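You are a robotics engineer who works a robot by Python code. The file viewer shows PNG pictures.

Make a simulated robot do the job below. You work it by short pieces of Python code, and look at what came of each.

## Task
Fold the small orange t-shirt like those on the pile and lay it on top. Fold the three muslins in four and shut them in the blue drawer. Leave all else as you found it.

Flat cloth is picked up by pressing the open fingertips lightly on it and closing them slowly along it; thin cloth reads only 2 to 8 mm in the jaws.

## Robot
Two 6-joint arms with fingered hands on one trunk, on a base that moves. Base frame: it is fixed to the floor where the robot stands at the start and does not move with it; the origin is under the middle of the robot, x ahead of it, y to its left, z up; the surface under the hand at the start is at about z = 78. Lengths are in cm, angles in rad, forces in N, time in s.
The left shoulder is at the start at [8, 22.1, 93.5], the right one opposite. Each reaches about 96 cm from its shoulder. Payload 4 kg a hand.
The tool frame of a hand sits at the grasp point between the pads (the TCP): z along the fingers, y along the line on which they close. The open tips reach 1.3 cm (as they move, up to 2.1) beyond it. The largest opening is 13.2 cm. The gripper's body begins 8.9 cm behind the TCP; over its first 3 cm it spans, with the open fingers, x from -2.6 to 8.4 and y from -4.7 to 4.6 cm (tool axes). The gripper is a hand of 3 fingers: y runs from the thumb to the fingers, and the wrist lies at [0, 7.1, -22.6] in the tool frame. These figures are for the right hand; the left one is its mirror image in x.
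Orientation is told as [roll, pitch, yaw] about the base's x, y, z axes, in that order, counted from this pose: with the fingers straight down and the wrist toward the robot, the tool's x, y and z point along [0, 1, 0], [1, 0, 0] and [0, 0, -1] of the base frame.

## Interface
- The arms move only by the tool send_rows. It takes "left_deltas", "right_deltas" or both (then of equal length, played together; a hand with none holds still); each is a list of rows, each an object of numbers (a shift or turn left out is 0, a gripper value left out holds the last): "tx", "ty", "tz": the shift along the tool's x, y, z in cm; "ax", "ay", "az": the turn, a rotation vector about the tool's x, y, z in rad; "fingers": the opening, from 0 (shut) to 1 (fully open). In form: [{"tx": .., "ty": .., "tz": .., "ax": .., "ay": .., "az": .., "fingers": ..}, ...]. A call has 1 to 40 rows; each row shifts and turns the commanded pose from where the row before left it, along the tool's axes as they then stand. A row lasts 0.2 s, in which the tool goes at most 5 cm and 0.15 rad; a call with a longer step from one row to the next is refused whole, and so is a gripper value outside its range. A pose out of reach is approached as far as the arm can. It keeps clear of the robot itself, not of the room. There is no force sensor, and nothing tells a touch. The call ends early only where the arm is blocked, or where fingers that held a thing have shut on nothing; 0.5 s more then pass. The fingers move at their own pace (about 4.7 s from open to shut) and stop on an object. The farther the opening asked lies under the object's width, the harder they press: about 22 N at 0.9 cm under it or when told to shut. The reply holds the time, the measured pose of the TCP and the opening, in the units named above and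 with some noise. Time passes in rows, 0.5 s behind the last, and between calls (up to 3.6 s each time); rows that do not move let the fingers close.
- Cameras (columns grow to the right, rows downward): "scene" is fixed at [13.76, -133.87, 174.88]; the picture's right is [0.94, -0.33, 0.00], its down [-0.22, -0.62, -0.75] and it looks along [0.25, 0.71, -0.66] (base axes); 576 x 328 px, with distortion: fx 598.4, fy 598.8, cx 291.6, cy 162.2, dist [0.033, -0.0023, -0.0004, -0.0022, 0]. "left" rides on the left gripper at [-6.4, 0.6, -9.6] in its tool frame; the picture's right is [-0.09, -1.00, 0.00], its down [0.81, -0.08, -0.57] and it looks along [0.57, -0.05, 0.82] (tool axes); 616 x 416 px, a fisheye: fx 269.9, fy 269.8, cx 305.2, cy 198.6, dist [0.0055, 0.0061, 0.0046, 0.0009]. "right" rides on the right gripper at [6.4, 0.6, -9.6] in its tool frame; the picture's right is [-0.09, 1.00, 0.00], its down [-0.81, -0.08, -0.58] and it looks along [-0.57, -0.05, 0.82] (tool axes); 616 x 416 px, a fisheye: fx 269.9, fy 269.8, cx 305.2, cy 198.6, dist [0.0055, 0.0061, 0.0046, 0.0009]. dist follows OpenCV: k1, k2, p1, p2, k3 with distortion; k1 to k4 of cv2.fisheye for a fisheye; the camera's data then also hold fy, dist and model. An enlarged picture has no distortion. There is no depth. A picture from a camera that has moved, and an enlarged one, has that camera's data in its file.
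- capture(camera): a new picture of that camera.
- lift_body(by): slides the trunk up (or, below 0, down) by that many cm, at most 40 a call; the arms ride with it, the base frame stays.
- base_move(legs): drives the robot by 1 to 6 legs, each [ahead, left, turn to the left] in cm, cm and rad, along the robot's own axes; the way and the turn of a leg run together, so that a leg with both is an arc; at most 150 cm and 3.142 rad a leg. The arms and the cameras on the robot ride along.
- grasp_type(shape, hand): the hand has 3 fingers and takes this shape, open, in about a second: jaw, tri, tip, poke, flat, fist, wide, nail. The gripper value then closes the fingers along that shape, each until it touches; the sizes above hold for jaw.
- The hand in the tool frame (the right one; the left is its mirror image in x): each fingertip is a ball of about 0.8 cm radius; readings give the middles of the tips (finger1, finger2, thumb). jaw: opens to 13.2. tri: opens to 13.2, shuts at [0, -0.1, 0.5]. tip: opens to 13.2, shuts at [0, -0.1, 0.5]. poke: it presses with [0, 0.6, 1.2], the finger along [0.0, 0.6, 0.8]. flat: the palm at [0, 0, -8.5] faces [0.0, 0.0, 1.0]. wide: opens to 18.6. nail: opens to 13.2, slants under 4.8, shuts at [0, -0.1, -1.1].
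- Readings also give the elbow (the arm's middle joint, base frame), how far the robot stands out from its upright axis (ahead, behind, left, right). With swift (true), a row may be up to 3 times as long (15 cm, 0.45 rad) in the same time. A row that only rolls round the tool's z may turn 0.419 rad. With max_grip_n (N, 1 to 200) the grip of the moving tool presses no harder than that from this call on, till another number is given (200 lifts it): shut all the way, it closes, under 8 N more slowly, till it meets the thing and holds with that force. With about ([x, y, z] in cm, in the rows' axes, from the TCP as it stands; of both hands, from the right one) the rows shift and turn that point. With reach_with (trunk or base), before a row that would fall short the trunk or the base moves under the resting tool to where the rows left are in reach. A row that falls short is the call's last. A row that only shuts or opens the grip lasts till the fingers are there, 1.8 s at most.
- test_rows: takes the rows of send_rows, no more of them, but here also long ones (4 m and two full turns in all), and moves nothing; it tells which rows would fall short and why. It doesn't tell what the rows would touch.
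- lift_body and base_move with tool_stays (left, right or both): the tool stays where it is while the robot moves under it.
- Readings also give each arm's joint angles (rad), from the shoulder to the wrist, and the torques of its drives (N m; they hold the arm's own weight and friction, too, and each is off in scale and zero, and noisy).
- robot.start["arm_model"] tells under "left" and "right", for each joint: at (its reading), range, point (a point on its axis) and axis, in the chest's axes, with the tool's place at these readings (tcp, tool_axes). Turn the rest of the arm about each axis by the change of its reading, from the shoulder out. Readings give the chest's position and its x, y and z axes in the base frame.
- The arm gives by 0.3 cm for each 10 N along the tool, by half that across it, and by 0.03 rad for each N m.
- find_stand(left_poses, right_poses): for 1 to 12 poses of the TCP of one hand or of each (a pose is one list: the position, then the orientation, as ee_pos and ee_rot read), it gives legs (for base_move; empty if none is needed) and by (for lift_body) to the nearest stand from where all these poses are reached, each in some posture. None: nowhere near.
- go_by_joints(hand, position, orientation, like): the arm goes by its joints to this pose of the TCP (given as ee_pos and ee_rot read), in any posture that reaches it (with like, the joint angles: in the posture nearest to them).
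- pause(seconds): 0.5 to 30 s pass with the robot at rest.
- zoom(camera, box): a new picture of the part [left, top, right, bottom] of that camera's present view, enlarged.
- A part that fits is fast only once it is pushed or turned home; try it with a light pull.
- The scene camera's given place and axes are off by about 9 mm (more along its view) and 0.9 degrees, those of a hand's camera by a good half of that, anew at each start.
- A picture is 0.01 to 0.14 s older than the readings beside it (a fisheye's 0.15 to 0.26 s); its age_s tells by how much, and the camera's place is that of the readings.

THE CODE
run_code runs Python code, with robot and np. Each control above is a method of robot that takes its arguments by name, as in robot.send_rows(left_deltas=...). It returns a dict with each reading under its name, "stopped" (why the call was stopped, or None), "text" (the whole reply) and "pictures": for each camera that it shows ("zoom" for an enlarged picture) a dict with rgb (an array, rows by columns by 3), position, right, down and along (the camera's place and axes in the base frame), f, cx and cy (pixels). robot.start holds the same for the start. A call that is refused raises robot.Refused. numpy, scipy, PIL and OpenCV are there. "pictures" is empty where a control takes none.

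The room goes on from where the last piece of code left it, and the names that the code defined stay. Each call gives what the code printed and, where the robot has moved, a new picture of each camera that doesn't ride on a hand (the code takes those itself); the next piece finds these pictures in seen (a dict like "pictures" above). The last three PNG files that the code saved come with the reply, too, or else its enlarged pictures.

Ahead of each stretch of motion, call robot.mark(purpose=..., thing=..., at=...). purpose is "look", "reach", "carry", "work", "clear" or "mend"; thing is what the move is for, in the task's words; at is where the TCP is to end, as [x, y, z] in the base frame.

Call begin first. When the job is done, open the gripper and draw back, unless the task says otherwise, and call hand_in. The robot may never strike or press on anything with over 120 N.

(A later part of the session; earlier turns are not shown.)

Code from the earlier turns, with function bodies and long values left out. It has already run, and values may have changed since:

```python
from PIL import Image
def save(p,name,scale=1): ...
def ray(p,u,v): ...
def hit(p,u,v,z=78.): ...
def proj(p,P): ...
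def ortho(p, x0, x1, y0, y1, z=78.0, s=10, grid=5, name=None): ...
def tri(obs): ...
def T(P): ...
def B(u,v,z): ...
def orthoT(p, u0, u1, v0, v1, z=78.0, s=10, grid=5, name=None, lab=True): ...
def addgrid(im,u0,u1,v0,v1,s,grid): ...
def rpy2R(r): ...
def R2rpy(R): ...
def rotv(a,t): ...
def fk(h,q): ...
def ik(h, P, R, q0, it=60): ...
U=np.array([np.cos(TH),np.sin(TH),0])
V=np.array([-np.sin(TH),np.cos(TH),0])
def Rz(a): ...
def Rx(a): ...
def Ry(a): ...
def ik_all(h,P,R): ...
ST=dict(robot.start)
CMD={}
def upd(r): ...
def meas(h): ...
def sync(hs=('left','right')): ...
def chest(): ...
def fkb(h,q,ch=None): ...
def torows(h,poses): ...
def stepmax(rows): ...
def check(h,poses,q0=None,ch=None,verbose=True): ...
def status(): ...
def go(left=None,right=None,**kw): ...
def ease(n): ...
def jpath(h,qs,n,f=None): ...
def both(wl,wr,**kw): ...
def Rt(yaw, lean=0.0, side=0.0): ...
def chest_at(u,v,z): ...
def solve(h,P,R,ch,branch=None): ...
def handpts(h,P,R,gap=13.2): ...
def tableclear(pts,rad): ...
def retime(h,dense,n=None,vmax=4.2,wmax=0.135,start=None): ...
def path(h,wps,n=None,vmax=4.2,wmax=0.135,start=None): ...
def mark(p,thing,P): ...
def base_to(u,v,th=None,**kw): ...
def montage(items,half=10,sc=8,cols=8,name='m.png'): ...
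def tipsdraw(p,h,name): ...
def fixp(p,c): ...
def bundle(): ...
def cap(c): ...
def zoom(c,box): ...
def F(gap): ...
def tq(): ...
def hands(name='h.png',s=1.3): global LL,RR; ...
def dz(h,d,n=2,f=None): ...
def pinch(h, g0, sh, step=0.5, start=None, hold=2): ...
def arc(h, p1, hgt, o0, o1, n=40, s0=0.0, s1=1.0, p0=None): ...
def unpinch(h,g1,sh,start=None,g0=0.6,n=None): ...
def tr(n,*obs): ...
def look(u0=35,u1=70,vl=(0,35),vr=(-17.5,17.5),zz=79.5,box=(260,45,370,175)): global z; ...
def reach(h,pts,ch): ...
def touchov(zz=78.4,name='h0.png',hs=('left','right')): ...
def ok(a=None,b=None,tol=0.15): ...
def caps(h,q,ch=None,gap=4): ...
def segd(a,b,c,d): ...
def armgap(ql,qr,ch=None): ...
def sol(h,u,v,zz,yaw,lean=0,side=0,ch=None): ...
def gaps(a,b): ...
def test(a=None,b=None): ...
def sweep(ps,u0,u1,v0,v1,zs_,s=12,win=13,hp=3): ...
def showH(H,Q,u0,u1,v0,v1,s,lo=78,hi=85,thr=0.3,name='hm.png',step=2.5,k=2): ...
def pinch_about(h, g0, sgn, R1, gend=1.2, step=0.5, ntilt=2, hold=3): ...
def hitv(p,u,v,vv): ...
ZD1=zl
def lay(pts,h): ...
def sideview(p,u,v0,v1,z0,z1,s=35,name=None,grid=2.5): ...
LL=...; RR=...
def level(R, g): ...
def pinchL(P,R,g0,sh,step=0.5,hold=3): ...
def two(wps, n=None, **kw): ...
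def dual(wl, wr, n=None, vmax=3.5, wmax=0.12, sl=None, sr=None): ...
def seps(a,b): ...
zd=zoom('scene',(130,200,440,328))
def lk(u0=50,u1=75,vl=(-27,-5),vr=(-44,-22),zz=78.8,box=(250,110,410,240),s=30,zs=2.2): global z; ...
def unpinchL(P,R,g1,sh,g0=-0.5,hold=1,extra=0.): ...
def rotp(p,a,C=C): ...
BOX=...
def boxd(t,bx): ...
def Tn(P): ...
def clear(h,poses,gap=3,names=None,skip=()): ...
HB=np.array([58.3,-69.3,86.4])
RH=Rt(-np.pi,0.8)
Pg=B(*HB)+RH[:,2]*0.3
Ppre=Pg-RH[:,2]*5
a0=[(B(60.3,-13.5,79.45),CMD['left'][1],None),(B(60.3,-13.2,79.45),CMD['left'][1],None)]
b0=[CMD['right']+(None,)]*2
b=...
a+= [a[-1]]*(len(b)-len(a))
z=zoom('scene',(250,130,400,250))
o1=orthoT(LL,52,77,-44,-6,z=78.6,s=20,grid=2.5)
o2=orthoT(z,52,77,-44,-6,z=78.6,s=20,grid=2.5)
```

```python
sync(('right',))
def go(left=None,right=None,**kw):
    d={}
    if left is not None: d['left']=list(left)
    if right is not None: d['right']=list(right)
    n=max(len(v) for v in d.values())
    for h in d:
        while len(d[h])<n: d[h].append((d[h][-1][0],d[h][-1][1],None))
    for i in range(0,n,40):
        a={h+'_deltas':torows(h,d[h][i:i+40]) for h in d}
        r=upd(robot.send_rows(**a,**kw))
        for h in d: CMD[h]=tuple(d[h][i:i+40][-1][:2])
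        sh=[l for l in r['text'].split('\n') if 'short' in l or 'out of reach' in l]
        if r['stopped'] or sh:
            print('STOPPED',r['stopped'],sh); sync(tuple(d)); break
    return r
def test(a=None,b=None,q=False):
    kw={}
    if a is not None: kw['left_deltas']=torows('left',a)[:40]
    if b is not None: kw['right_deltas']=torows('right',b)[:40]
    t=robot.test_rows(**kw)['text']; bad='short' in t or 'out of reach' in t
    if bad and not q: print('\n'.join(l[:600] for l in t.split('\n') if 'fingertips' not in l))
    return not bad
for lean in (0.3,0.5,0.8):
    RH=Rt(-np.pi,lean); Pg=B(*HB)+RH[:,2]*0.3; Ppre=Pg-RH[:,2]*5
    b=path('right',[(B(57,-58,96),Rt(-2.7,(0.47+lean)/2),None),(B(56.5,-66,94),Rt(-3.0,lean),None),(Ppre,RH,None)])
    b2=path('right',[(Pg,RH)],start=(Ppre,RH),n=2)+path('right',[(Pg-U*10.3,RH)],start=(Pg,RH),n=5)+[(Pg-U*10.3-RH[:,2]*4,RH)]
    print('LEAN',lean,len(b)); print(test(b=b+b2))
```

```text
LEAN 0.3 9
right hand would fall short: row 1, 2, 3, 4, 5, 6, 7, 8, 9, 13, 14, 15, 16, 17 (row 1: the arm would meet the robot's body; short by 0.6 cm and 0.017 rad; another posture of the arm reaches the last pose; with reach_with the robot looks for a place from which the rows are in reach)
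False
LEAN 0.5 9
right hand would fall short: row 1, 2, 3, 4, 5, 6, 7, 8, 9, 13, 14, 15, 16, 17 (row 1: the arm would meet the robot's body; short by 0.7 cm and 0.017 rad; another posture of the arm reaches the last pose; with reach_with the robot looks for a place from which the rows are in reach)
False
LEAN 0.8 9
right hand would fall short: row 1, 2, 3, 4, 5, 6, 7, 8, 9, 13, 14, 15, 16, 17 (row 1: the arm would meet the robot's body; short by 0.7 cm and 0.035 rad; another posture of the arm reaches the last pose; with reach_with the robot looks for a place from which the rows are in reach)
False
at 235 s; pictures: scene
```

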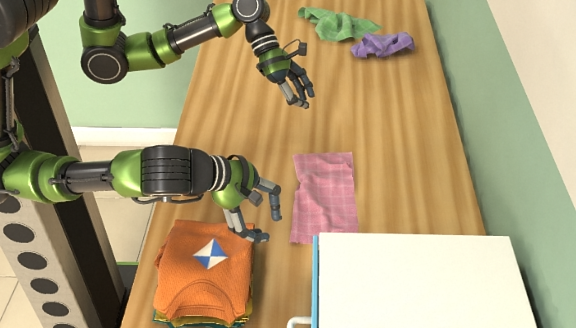

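```python
def elb(h,q,ch=None):
    c,C=ch or chest(); e=fkb(h,q,(c,C))[2][3]; d=C.T@(e-c)
    return float(np.hypot(max(d[0]+4,0),max(abs(d[1])-10.3,0)))
print('now',elb('right',ST['right_joint angles']))
poses={'pre':(55,-69.3,90,-np.pi,None,0),'grip':(58.3,-69.3,86.4,-np.pi,None,0),'end':(48,-69.3,86.4,-np.pi,None,0),'off':(45.5,-69.3,90.5,-np.pi,None,0)}
for bu,bv,cz in ((12.7,-27.6,152),(12.7,-27.6,158),(5,-27.6,140.5),(5,-27.6,150),(5,-40,140.5),(5,-40,150),(0,-40,140.5),(0,-40,148),(8,-45,150)):
    ch=chest_at(bu,bv,cz); s='base %s '%((bu,bv,cz),)
    for lean in (0.35,0.6):
        r=[sol('right',p[0],p[1],p[2],p[3],lean,0,ch=ch) for p in poses.values()]
        s+=' | lean %.2f e %.1f m %.2f elb %.1f'%(lean,max(x[1] for x in r),min(x[2] for x in r),min(elb('right',x[0],ch) for x in r))
    pl=[(58,-80,98,-2.7,0,0),(58,-60,98,-2.7,0,0),(60,-78,90,-1.57,0.2,0),(60,-58,90,-1.57,0.2,0),(61,-74,84,-1.57,0.4,-0.3),(61,-53,84,-1.57,0.4,-0.2),(64.5,-25,79.4,-1.57,0,0),(64.5,-25,98,-1.57,0,0)]
    r=[sol('right',*p,ch=ch) for p in pl]
    s+=' || '+' '.join('%.1f/%.2f/%.0f'%(x[1],x[2],elb('right',x[0],ch)) for x in r)
    print(s)
```

```text
now 8.239985370013127
base (12.7, -27.6, 152)  | lean 0.35 e 0.0 m 0.68 elb 6.6 | lean 0.60 e 0.0 m 0.61 elb 8.2 || 0.0/0.44/28 0.0/0.60/17 0.0/0.12/33 0.0/0.29/20 0.0/0.56/24 0.0/0.75/16 0.0/0.77/28 0.0/0.50/25
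base (12.7, -27.6, 158)  | lean 0.35 e 0.0 m 0.79 elb 7.8 | lean 0.60 e 0.0 m 0.61 elb 9.3 || 0.0/0.58/28 0.0/0.77/16 0.0/0.30/35 0.0/0.42/21 0.0/0.73/26 0.0/0.91/18 1.5/0.37/32 0.0/0.64/25
base (5, -27.6, 140.5)  | lean 0.35 e 0.0 m 0.43 elb 9.6 | lean 0.60 e 0.0 m 0.49 elb 6.8 || 0.0/0.31/36 0.0/0.38/27 0.2/0.00/38 0.0/0.12/28 0.0/0.35/29 0.0/0.50/21 0.0/0.72/32 0.0/0.31/33
base (5, -27.6, 150)  | lean 0.35 e 0.0 m 0.70 elb 9.3 | lean 0.60 e 0.0 m 0.78 elb 7.7 || 0.0/0.52/34 0.0/0.60/24 0.0/0.22/38 0.0/0.32/27 0.0/0.60/30 0.0/0.74/22 0.9/0.32/37 0.0/0.51/31
base (5, -40, 140.5)  | lean 0.35 e 0.0 m 0.20 elb 6.4 | lean 0.60 e 0.0 m 0.35 elb 3.3 || 0.0/0.34/30 0.0/0.24/24 0.0/0.05/31 0.0/0.28/25 0.0/0.44/23 0.0/0.65/20 0.0/0.50/36 0.0/0.50/34
base (5, -40, 150)  | lean 0.35 e 0.0 m 0.35 elb 6.5 | lean 0.60 e 0.0 m 0.59 elb 4.1 || 0.0/0.57/27 0.0/0.32/21 0.0/0.25/31 0.0/0.49/24 0.0/0.69/24 0.0/0.90/21 4.9/0.37/35 0.0/0.71/34
base (0, -40, 140.5)  | lean 0.35 e 0.0 m 0.14 elb 9.3 | lean 0.60 e 0.0 m 0.40 elb 6.8 || 0.0/0.41/33 0.0/0.25/28 0.0/0.12/35 0.0/0.32/29 0.0/0.49/28 0.0/0.67/24 2.9/0.37/39 0.0/0.58/38
base (0, -40, 148)  | lean 0.35 e 0.0 m 0.24 elb 9.1 | lean 0.60 e 0.0 m 0.65 elb 7.1 || 0.0/0.58/31 0.0/0.31/25 0.0/0.28/35 0.0/0.48/28 0.0/0.68/28 0.0/0.87/25 7.1/0.37/37 0.0/0.68/38
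base (8, -45, 150)  | lean 0.35 e 0.0 m 0.05 elb 9.1 | lean 0.60 e 0.0 m 0.48 elb 7.7 || 0.0/0.58/22 0.0/0.19/18 0.0/0.26/26 0.0/0.55/21 0.0/0.72/20 0.0/0.96/19 5.2/0.37/34 0.0/0.77/33
at 235 s; pictures: none, as the robot has not moved
```

```python
P,R=meas('right')
def toolhit(p,x,y,axis=0,val=0.):
    d=R.T@ray(p,x,y); o=R.T@(np.array(p['position'])-P); return np.round(o+d*(val-o[axis])/d[axis],1)
for nm,(x,y),xv in [('thumb base',(240,305),0),('th knuckle',(345,358),0.8),('th joint',(337,462),0),('th tip',(340,520),0),('f base',(97,470),1.2),('f knuckle',(152,615),2.0),('f joint',(230,655),2.0),('f tip',(278,642),1.2)]:
    print(nm,toolhit(z,x/2.2,y/2.2,0,xv))
zh=zoom('scene',(200,150,300,260)); save(zh,'zh.png',2.6)
```

```text
thumb base [ 0.  -3.7 -8.1]
th knuckle [ 0.8 -5.  -4.5]
th joint [ 0.  -3.1 -1.4]
th tip [ 0.  -2.   0.2]
f base [ 1.2  3.  -8.8]
f knuckle [ 2.   4.7 -4.5]
f joint [ 2.   3.7 -1.3]
f tip [1.2 2.2 0.5]
at 235 s; pictures: zh.png
```

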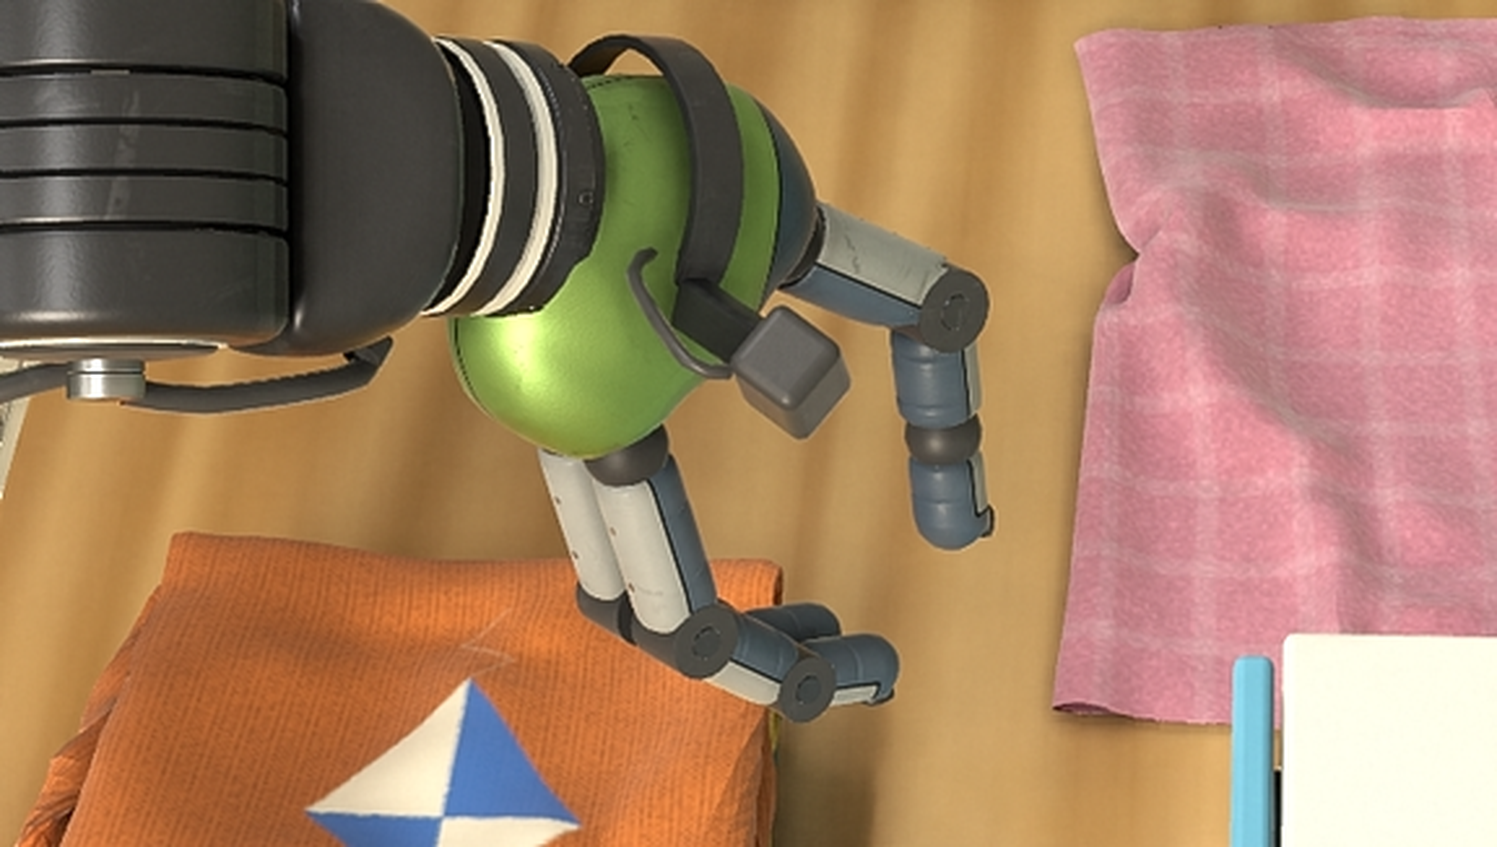

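```python
RH=Rt(-np.pi,0.45); Pg=B(*HB)+RH[:,2]*0.6+RH[:,1]*0.3; Ppre=Pg-RH[:,2]*4.5
ch=chest_at(3.5,-30,140.5)
for u in (0,10.3):
    t=T(Pg-U*u); q,e,m=sol('right',*t,-np.pi,0.45,0,ch=ch); print(e,m,elb('right',q,ch))
mark('reach','blue drawer',Pg)
base_to(3.5,-30,tool_stays='right'); status()
b=path('right',[(B(54.5,-58,95),Rt(-2.7,0.46),F(2.2)),(B(55.2,-66,93.3),Rt(-3.05,0.45),F(2.2)),(Ppre,RH,F(2.2))])
b2=path('right',[(Pg,RH)],start=(Ppre,RH),n=2)+path('right',[(Pg-U*10.3,RH)],start=(Pg,RH),n=5)+[(Pg-U*10.3-RH[:,2]*4,RH)]
print(T(Ppre),clear('right',b))
if test(b=b+b2) and ok(b=b):
    go(right=b); status()
hands('h0.png')
zr=zoom('right',(200,60,480,300)); save(zr,'zr.png',1.6)
```

```text
0.0 0.67 17.5109245853951
0.0 0.6 9.087959874702232
base [  3.3  -29.94   0.  ] hd -0.002 None
left T [ 50.89 -10.33  93.02] err [0. 0. 0.] rot err 0.000 gap 1.62 q [ 0.16 -0.25  0.    2.2   0.75 -1.57  1.23]
right T [ 53.94 -49.01  94.97] err [0. 0. 0.] rot err 0.000 gap 2.57 q [ 0.08 -0.24  0.    2.2   0.64 -1.09  2.09]
t 237.2 chest [  3.64 -29.79 140.54] stopped None
[ 56.33 -69.3   89.78] {'pile': (5.0, 5, 6), 'case': (3.2, 8, 8), 'front': (2.2, 8, 8), 'table': (8.7, 8, 6)}
right maxerr 0.01 margins [1.32 0.92 0.37 2.18 0.92 0.58] dq 0.09 elbow zmin 102.9 qend [ 0.55 -0.12  0.    1.92  0.69 -0.84  2.4 ]
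left T [ 50.83 -10.38  93.07] err [-0.07 -0.05  0.05] rot err 0.002 gap 1.62 q [ 0.16 -0.25  0.    2.2   0.75 -1.57  1.22]
right T [ 56.2  -69.34  89.83] err [-0.14 -0.04  0.05] rot err 0.002 gap 2.23 q [ 0.55 -0.12  0.    1.93  0.69 -0.85  2.4 ]
t 239.5 chest [  3.59 -29.87 140.54] stopped None
at 239 s; pictures: scene, h0.png, zr.png
```

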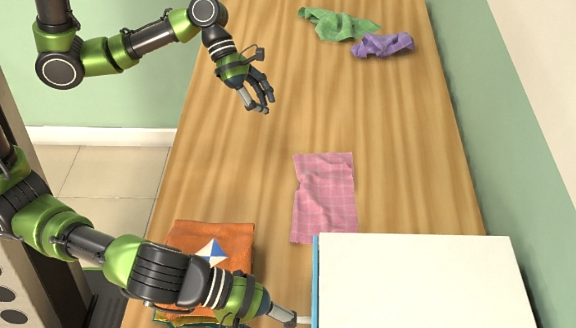

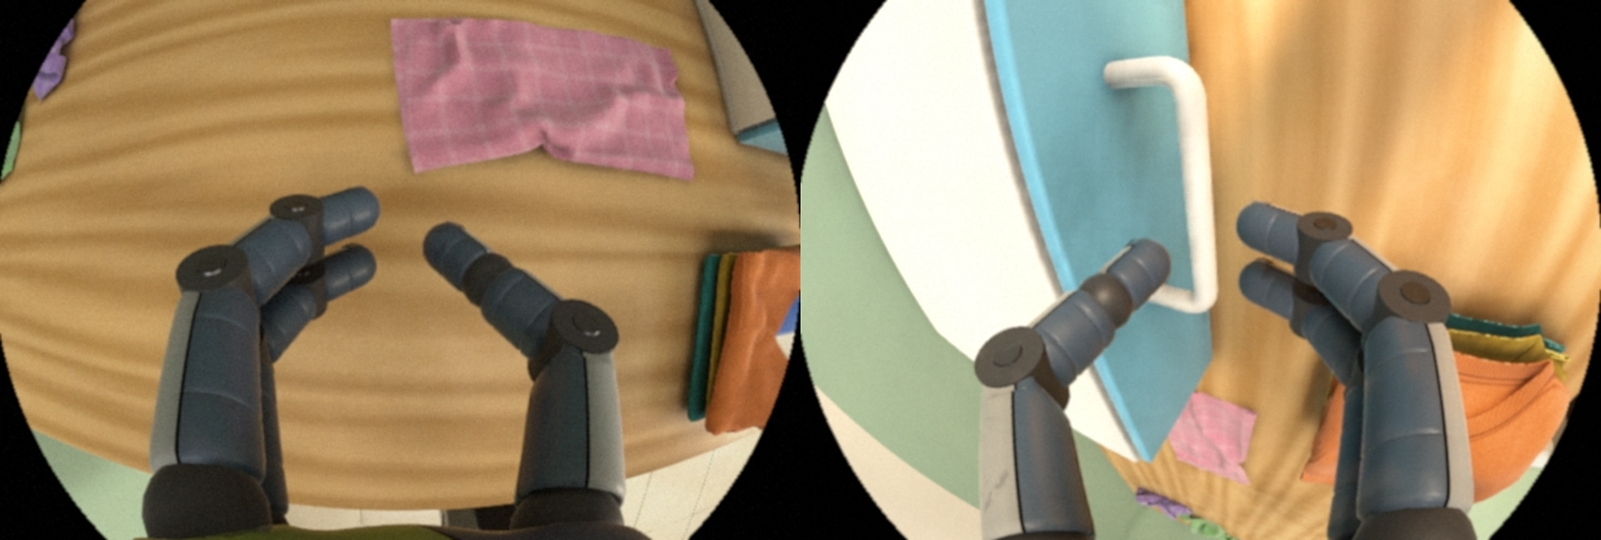

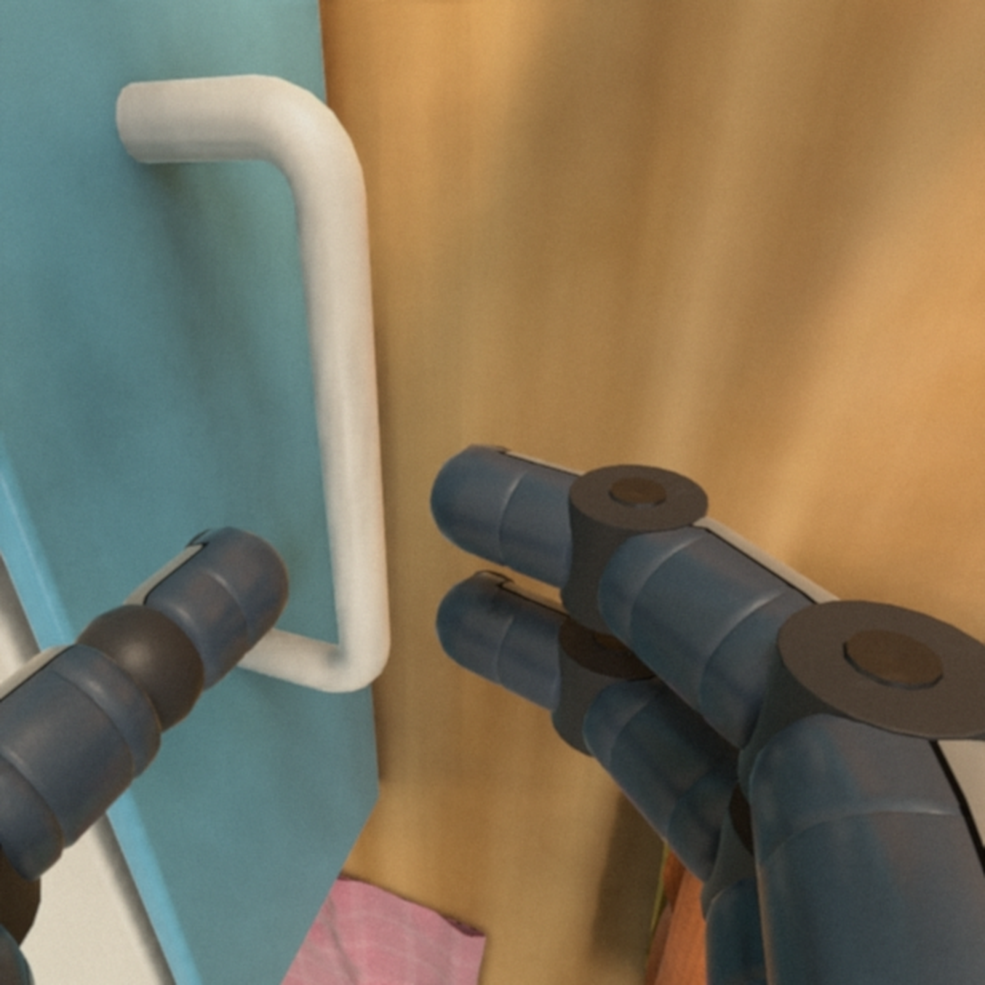

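```python
tr('right bend',(zr,310/1.6,138/1.6),(ZD1,671/1.6,710/1.6))
tr('left bend',(zr,356/1.6,668/1.6),(ZD1,561/1.6,674/1.6),(zd,601/2,623/2))
tr('right foot',(zr,130/1.6,122/1.6),(ZD1,709/1.6,678/1.6))
print('bar mid',T(hit(zr,345/1.6,400/1.6,86.4)))
print('front bottom edge',T(hit(zr,322/1.6,20/1.6,78.8)),T(hit(zr,378/1.6,795/1.6,78.8)))
print('front top', T(hit(RR,(1003-801)/1.3,40/1.3,91.15)),T(hit(RR,(1146-801)/1.3,458/1.3,91.15)))
print('pile',T(hit(zr,665/1.6,850/1.6,83.3)),T(hit(zr,648/1.6,980/1.6,83.3)))
```

```text
right bend [ 58.16 -74.91  86.39] [0.16 0.16]
left bend [ 58.37 -63.66  86.27] [0.18 0.05 0.19]
right foot [ 61.12 -75.23  86.55] [0.04 0.04]
bar mid [ 57.81 -70.71  86.4 ]
front bottom edge [ 61.45 -76.38  78.8 ] [ 62.05 -48.71  78.8 ]
front top [ 61.28 -77.31  91.15] [ 61.95 -50.62  91.15]
pile [ 50.83 -56.87  83.3 ] [ 50.4  -50.09  83.3 ]
at 239 s; pictures: none, as the robot has not moved
```

```python
HB=np.array([57.95,-69.3,86.35]); Pg=B(*HB)+RH[:,2]*0.5+RH[:,1]*0.15
b=path('right',[(Pg,RH,F(2.2))],n=4)+[(Pg,RH,0.)]
mark('reach','blue drawer',Pg); go(right=b); status(); tq()
if ST['right_finger_gap']>0.2:
    b=path('right',[(Pg-U*9.8,RH)],vmax=1.6)
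    mark('work','blue drawer',b[-1][0]); go(right=b); status(); tq()
hands('h0.png')
z=zoom('scene',(200,200,400,327)); save(z,'z0.png',2.2)
```

```text
left T [ 50.88 -10.4   93.06] err [-0.02 -0.07  0.04] rot err 0.001 gap 1.62 q [ 0.16 -0.25  0.    2.2   0.75 -1.57  1.22]
right T [ 58.09 -69.38  85.68] err [ 0.06 -0.08 -0.15] rot err 0.004 gap 0.95 q [ 0.52 -0.09  0.    1.77  0.74 -0.74  2.32]
t 242.4 chest [  3.71 -29.91 140.54] stopped None
tqL [-0.24, 2.18, -0.54, 7.58, 0.37, 0.33, -0.2] tqR [0.75, 8.89, -0.41, 8.65, 0.4, 1.01, -0.18]
tipsL [[-1.19, 1.57, 0.42], [1.3, 1.56, 0.47], [-0.01, -1.68, 0.47]] tipsR [[1.19, 0.6, 0.49], [-1.22, 0.78, 0.34], [0.01, -1.51, 0.29]]
left T [ 50.87 -10.37  93.05] err [-0.03 -0.04  0.03] rot err 0.001 gap 1.62 q [ 0.16 -0.25  0.    2.2   0.75 -1.57  1.22]
right T [ 48.26 -69.32  85.69] err [ 0.03 -0.02 -0.14] rot err 0.002 gap 0.95 q [ 0.7  -0.3   0.    1.96  0.9  -0.86  2.12]
t 244.6 chest [  3.65 -29.86 140.54] stopped None
tqL [-1.17, 3.52, -0.9, 6.64, 0.35, 0.35, -0.15] tqR [1.57, 4.42, -0.21, 8.13, 0.34, 0.86, -0.17]
tipsL [[-1.19, 1.57, 0.42], [1.3, 1.56, 0.47], [-0.01, -1.68, 0.47]] tipsR [[1.19, 0.6, 0.49], [-1.22, 0.78, 0.34], [0.01, -1.51, 0.29]]
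at 245 s; pictures: scene, h0.png, z0.png
```

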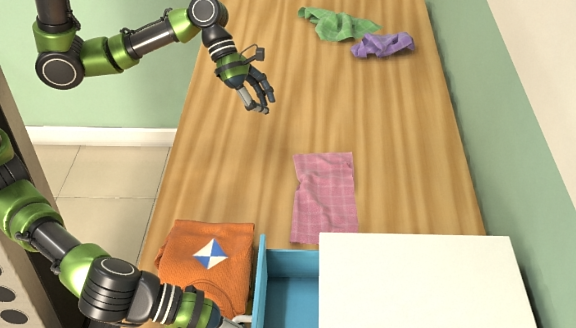

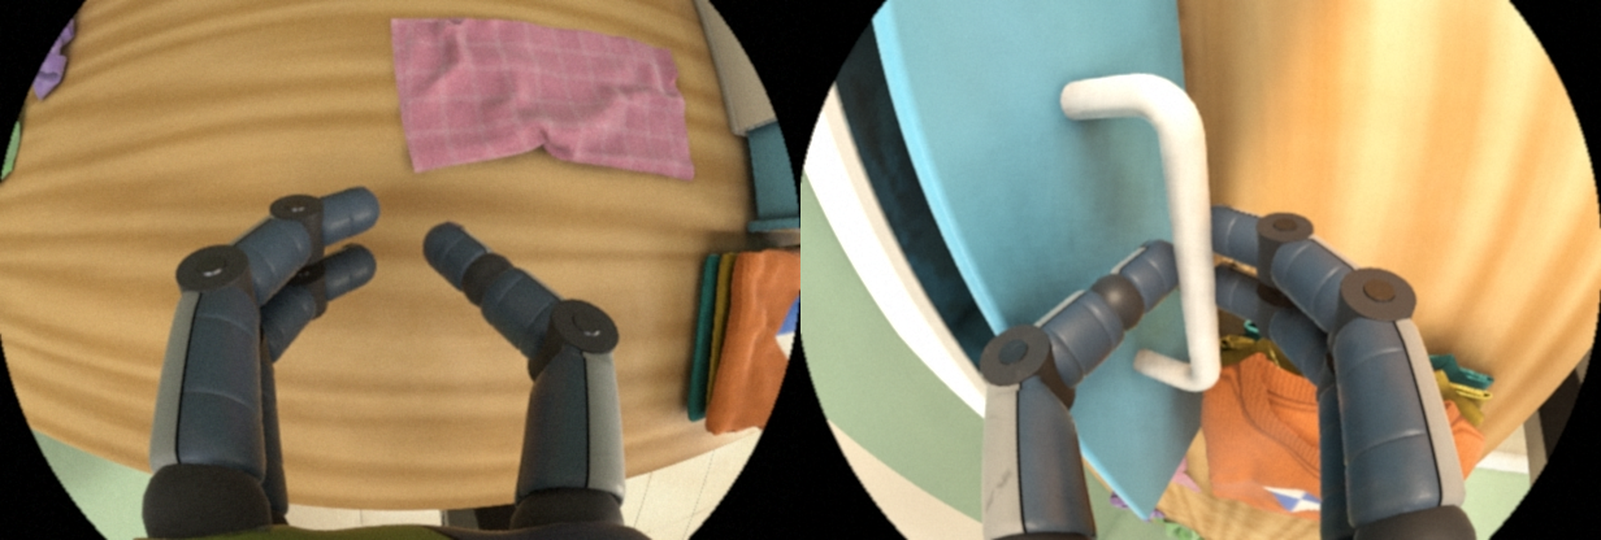

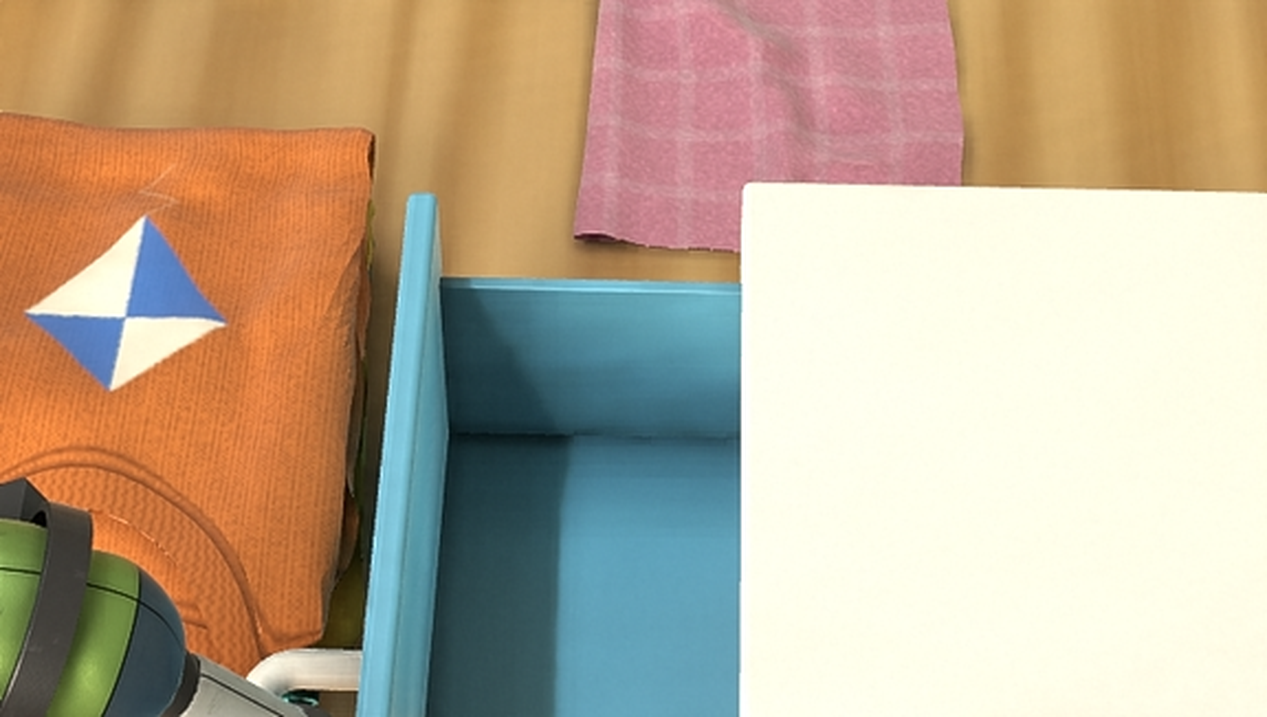

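```python
z1=zoom('scene',(235,255,290,325)); save(z1,'z1.png',2)
zr=zoom('right',(260,220,400,380)); save(zr,'zr.png',1.5)
zl=zoom('left',(500,110,600,240)); save(zl,'zl.png',1.5)
print('front top-left outer',T(hit(z,408/2.2,196/2.2,91.15)),'inner',T(hit(z,434/2.2,194/2.2,91.15)))
print('front at bottom of pic outer',T(hit(z,358/2.2,715/2.2,91.15)),'inner',T(hit(z,393/2.2,715/2.2,91.15)))
print('case',T(hit(z,742/2.2,186/2.2,91.8)),T(hit(z,740/2.2,715/2.2,91.8)))
for vv in (-50.5,-51,-51.5): print(vv,'wall top',hitv(z,600/2.2,292/2.2,vv),'floor corner',hitv(z,450/2.2,433/2.2,vv))
```

```text
front top-left outer [ 52.09 -48.19  91.15] inner [ 52.94 -48.09  91.15]
front at bottom of pic outer [ 52.   -67.68  91.15] inner [ 53.   -67.65  91.15]
case [ 63.04 -48.13  91.8 ] [ 62.9  -67.86  91.8 ]
-50.5 wall top [ 58.44 -50.5   89.19] floor corner [ 53.21 -50.5   81.53]
-51 wall top [ 58.46 -51.    89.8 ] floor corner [ 53.27 -51.    82.2 ]
-51.5 wall top [ 58.48 -51.5   90.41] floor corner [ 53.33 -51.5   82.86]
at 245 s; pictures: z1.png, zr.png, zl.png
```

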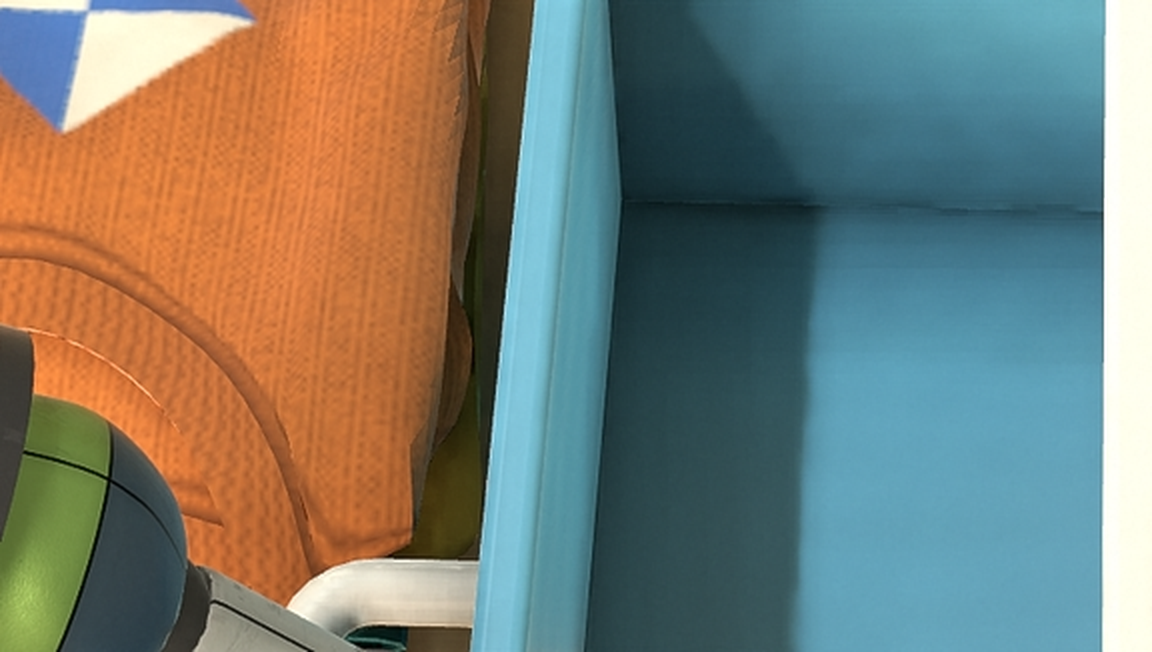

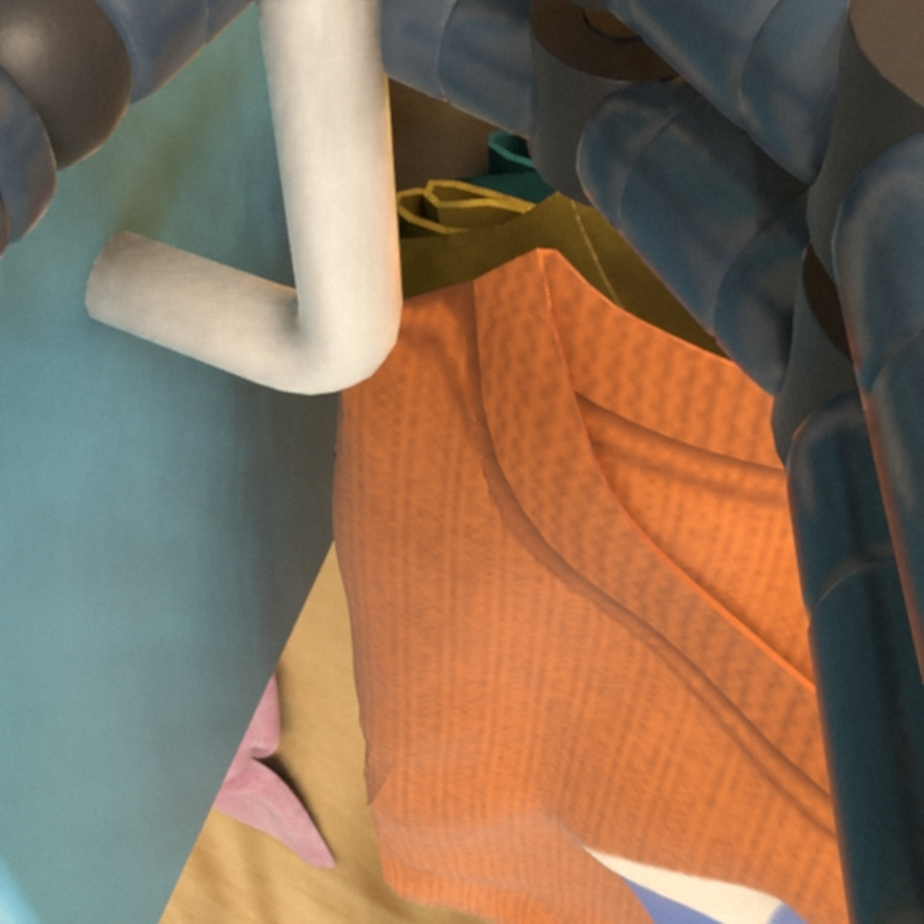

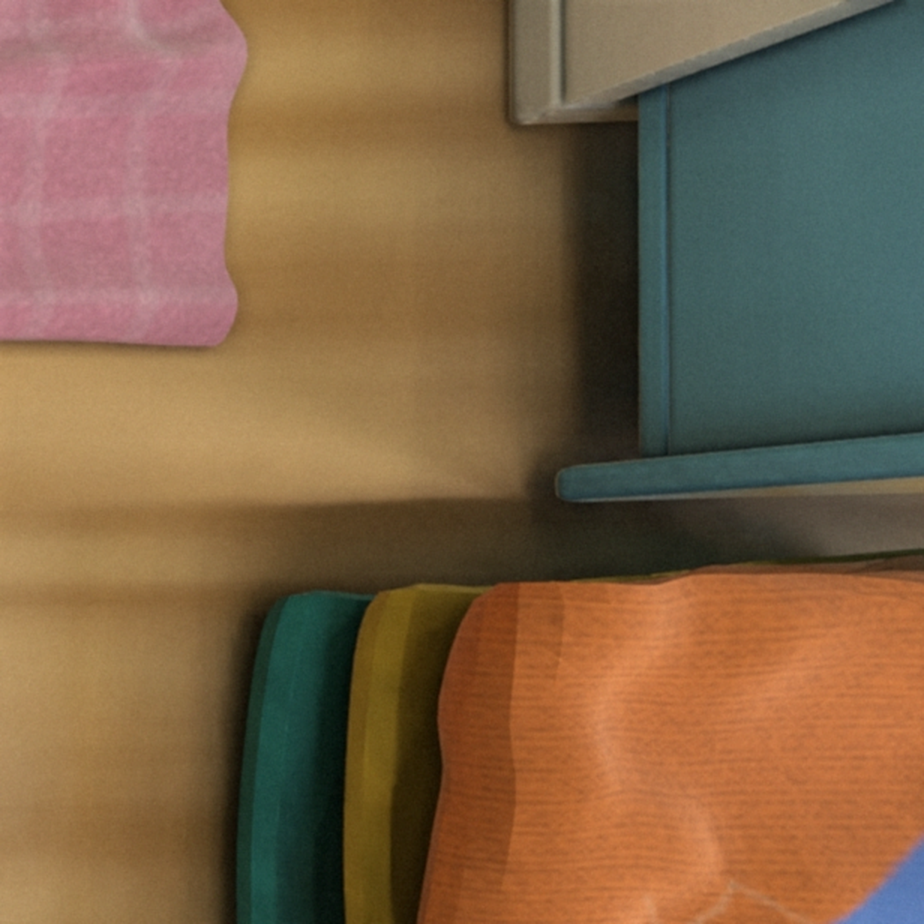

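```python
Pe=Pg-U*10.6
mark('work','blue drawer',Pe)
go(right=path('right',[(Pe,RH)],n=3)); status(); tq()
z1=zoom('scene',(235,255,290,325)); save(z1,'z1.png',2)
b=[(Pe+RH[:,1]*0.1,RH,F(2.2))]*3
b+=path('right',[(Pe-RH[:,2]*3.5+RH[:,1]*0.2,RH,F(2.2)),(B(48.5,-67,95),Rt(-2.95,0.42),F(3.0)),(B(55,-60,98),Rt(-2.4,0.35),F(4.0))],start=b[-1][:2],vmax=3.5)
print(clear('right',b[5:]),test(b=b),ok(b=b))
```

```text
left T [ 50.85 -10.36  93.05] err [-0.04 -0.03  0.03] rot err 0.001 gap 1.62 q [ 0.16 -0.25  0.    2.2   0.75 -1.57  1.22]
right T [ 47.43 -69.32  85.69] err [ 0.   -0.02 -0.14] rot err 0.002 gap 0.95 q [ 0.72 -0.32  0.    1.98  0.91 -0.87  2.1 ]
t 245.6 chest [  3.63 -29.84 140.54] stopped None
tqL [-0.74, 2.66, -0.51, 6.74, 0.42, 0.32, -0.14] tqR [2.34, 4.94, -0.54, 8.72, 0.34, 1.07, -0.33]
tipsL [[-1.19, 1.57, 0.42], [1.3, 1.56, 0.47], [-0.01, -1.68, 0.47]] tipsR [[1.19, 0.6, 0.49], [-1.22, 0.78, 0.34], [0.01, -1.51, 0.29]]
right maxerr 0.01 margins [1.1  0.81 0.35 1.95 0.56 0.77] dq 0.09 elbow zmin 102.9 qend [ 0.39 -0.04  0.    2.15  0.75 -1.44  2.08]
{'pile': (5.9, 0, 6), 'case': (8.2, 7, 8), 'front': (8.0, 7, 8), 'table': (10.4, 0, 6)} True True
at 246 s; pictures: scene, z1.png
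```

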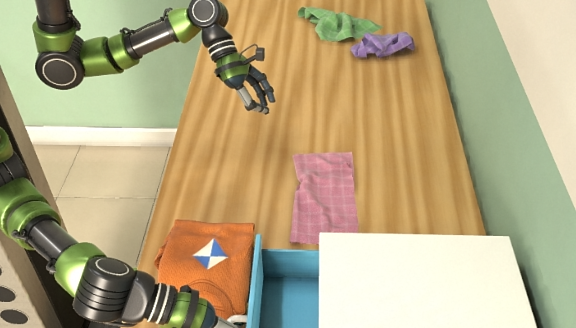

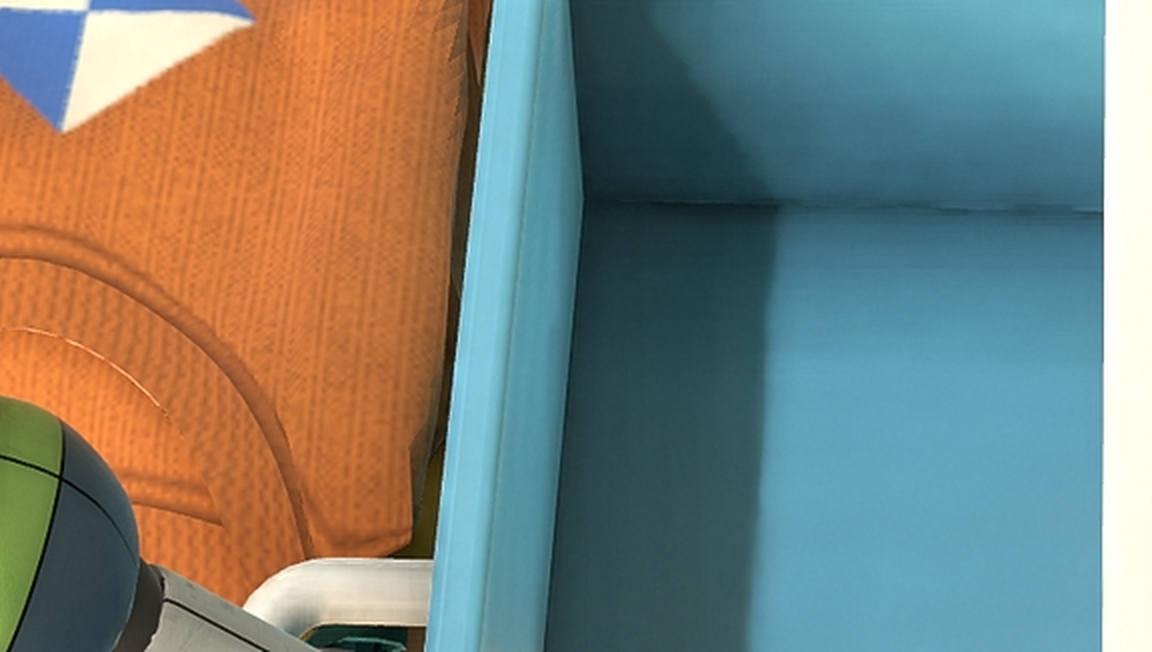

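```python
mark('clear','blue drawer',b[-1][0]); go(right=b); status()
hands('h0.png')
DR1=RR
zr=zoom('right',(110,20,520,330)); save(zr,'zr.png',1.8)
z=zoom('scene',(200,200,400,327)); save(z,'z0.png',2.2)
```

```text
left T [ 50.82 -10.37  93.07] err [-0.07 -0.04  0.05] rot err 0.002 gap 1.62 q [ 0.16 -0.25  0.    2.2   0.75 -1.57  1.22]
right T [ 54.95 -59.99  98.02] err [-0.05  0.01  0.02] rot err 0.003 gap 3.93 q [ 0.39 -0.04  0.    2.16  0.74 -1.44  2.09]
t 249.4 chest [  3.61 -29.86 140.54] stopped None
at 249 s; pictures: scene, h0.png, zr.png, z0.png
```

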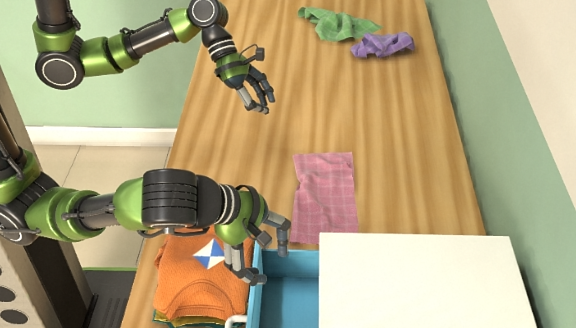

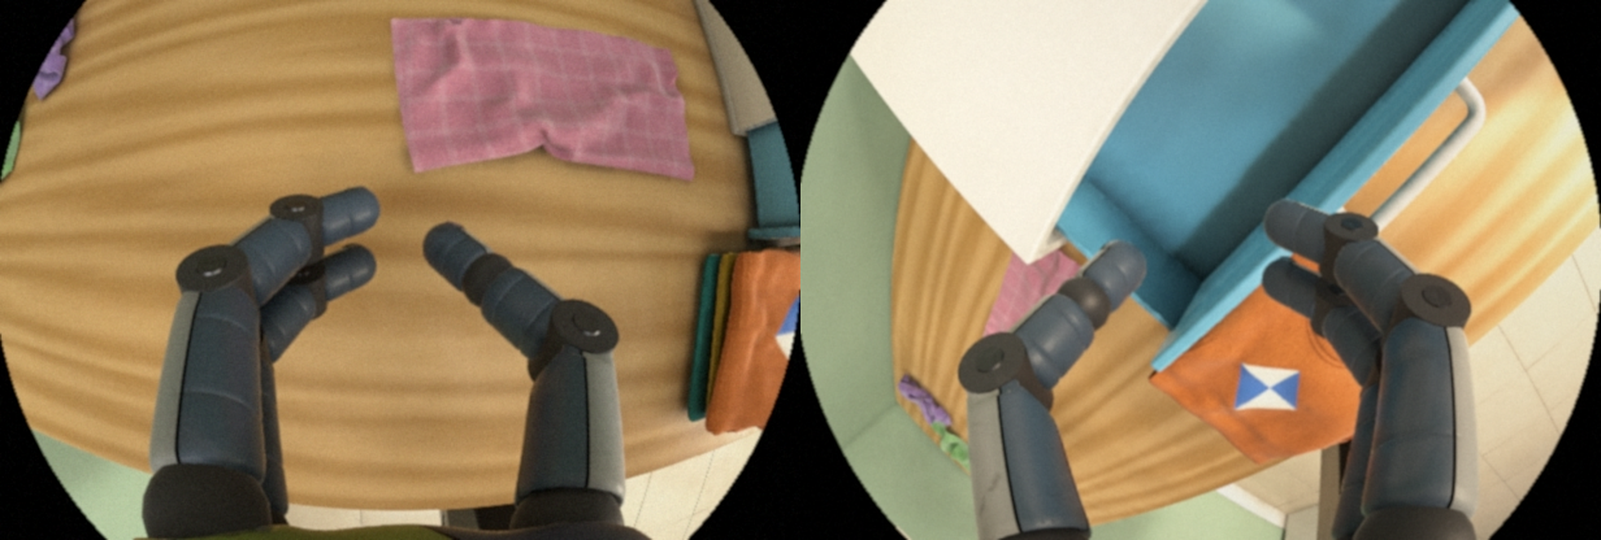

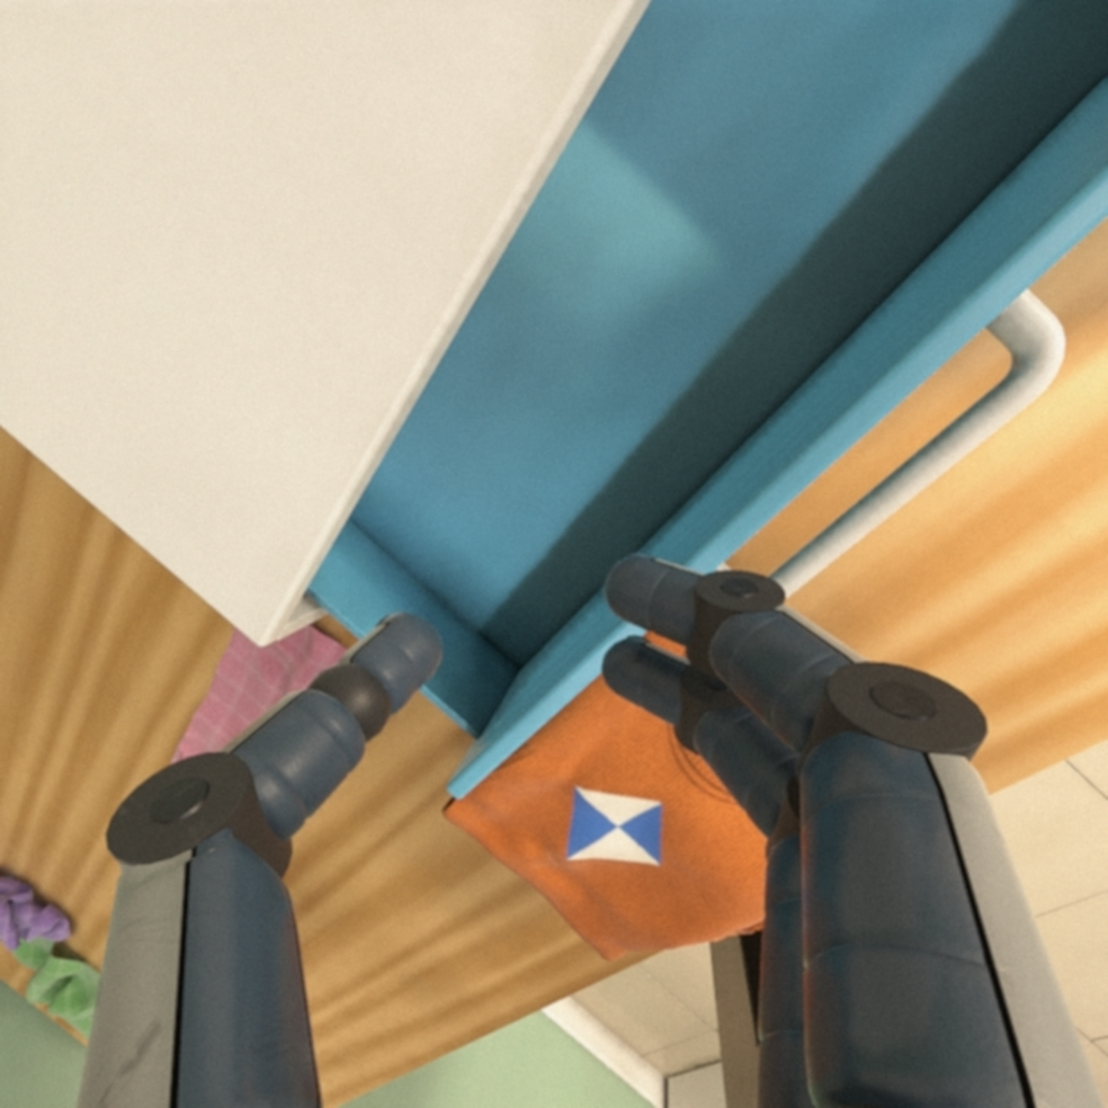

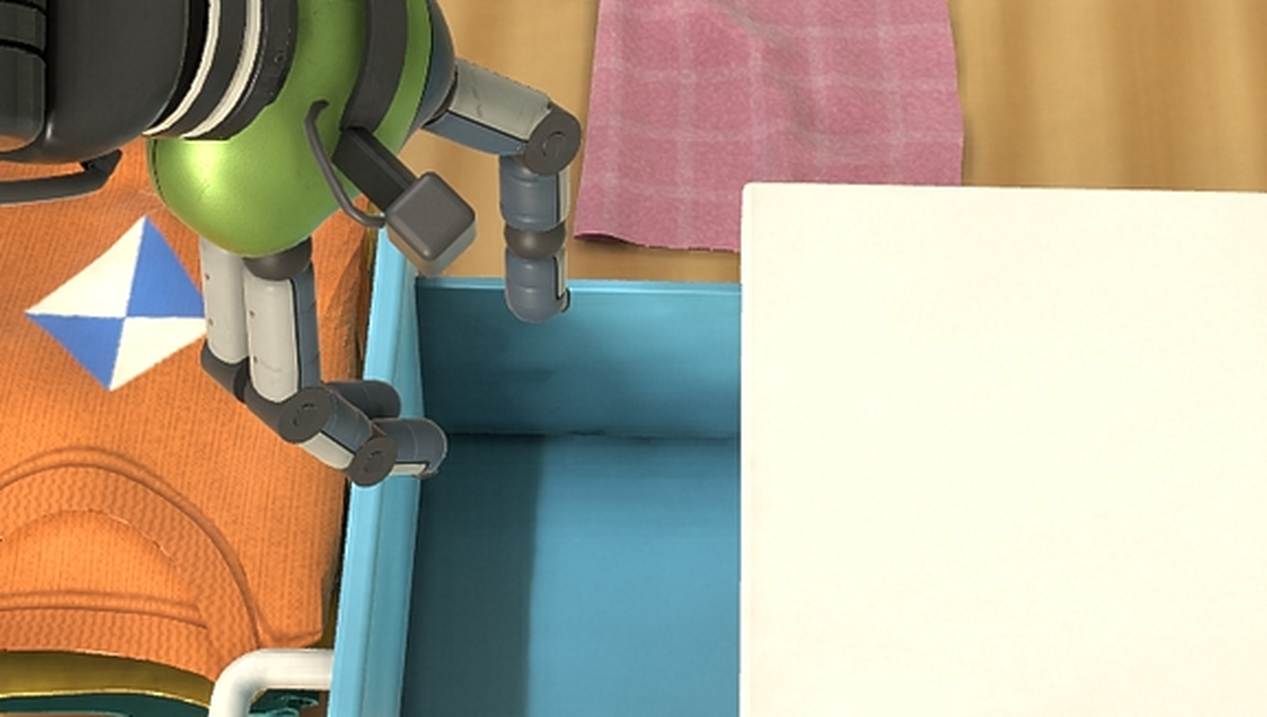

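```python
tr('floor corner',(zr,520/1.8,668/1.8),(z,423/2.2,433/2.2))
tr('wall top at front',(zr,478/1.8,735/1.8),(z,416/2.2,287/2.2))
tr('front top left',(zr,456/1.8,795/1.8),(z,396/2.2,195/2.2)) 
tr('case corner',(zr,262/1.8,643/1.8),(z,743/2.2,185/2.2))
print(T(hit(zr,650/1.8,0,91.8)),T(hit(zr,1107/1.8,215/1.8,91.15)),T(hit(zr,1107/1.8,78/1.8,81.6)))
```

```text
floor corner [ 52.33 -49.58  80.23] [0.17 0.17]
wall top at front [ 51.81 -45.73  83.53] [0.03 0.03]
front top left [ 51.69 -48.1   91.09] [0.01 0.01]
case corner [ 63.08 -48.27  91.94] [0.05 0.05]
[ 62.63 -71.83  91.8 ] [ 51.41 -74.78  91.15] [ 52.41 -82.18  81.6 ]
at 249 s; pictures: none, as the robot has not moved
```

```python
BOX['front']=((51.2,52.3),(-90.4,-48.2),(78.5,91.2)); BOX['lwall']=((52.3,63),(-49.8,-48.9),(79,88.6)); BOX['rwall']=((52.3,63),(-89.7,-88.8),(79,88.6))
g0=5.0; Rm=Rt(-1.57); Pm=B(64.5,-24.85,79.38)
b=path('right',[(B(59.5,-45,96),Rt(-1.95,0.2),F(g0)),(B(63.5,-30,89),Rt(-1.62,0.03),F(g0)),(B(64.5,-24.85,82.3),level(Rm,g0),F(g0))])
b+=path('right',[(Pm,level(Rm,g0),F(g0))],start=b[-1][:2],n=3)
print(clear('right',b[:-4]))
mark('reach','pink muslin',Pm)
if ok(b=b) and test(b=b):
    go(right=b); status()
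    b=pinchL(Pm,Rm,g0,0.); go(right=b); status(); tq()
hands('h0.png')
z=zoom('scene',(250,130,400,250)); save(z,'z0.png',2.2)
o1=orthoT(LL,52,77,-44,-6,z=78.6,s=20,grid=2.5); o2=orthoT(RR,52,77,-44,-6,z=78.6,s=20,grid=2.5)
Image.fromarray(np.hstack([o1,o2])).save('o1.png')
```

```text
{'pile': (9.2, 0, 6), 'case': (3.8, 4, 6), 'front': (4.3, 0, 6), 'table': (3.2, 10, 6), 'lwall': (5.4, 4, 6), 'rwall': (26.7, 0, 5)}
right maxerr 0.02 margins [1.5  1.12 0.42 2.13 0.43 0.91] dq 0.18 elbow zmin 103.0 qend [-0.37  0.58  0.    0.83  0.68 -1.22  1.75]
left T [ 50.84 -10.3   93.05] err [-0.06  0.03  0.03] rot err 0.002 gap 1.62 q [ 0.16 -0.25  0.    2.2   0.75 -1.57  1.22]
right T [ 64.41 -24.82  79.5 ] err [-0.09  0.03  0.12] rot err 0.004 gap 4.9 q [-0.37  0.56  0.    0.86  0.67 -1.23  1.77]
t 252.8 chest [  3.72 -29.75 140.55] stopped None
STOPPED stopped in row 12 (right hand): the held thing left the tool; the commanded pose is now the measured one []
left T [ 50.85 -10.31  93.03] err [-0.04  0.03  0.01] rot err 0.000 gap 1.62 q [ 0.16 -0.25  0.    2.2   0.75 -1.57  1.22]
right T [ 64.55 -24.81  79.62] err [0. 0. 0.] rot err 0.000 gap 0.0 q [-0.38  0.58  0.    0.84  0.63 -1.23  1.79]
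t 255.8 chest [  3.72 -29.74 140.54] stopped stopped in row 12 (right hand): the held thing left the tool; the commanded pose is now the measured one
tqL [-0.55, 2.52, -0.36, 7.17, 0.36, 0.29, -0.15] tqR [0.24, 17.79, -0.49, 6.38, 0.27, -0.02, -0.07]
tipsL [[-1.19, 1.57, 0.42], [1.3, 1.56, 0.47], [-0.01, -1.68, 0.47]] tipsR [[1.11, 0.31, 0.59], [-1.19, 0.39, 0.47], [-0.01, -0.47, 0.42]]
at 256 s; pictures: scene, h0.png, z0.png, o1.png
```

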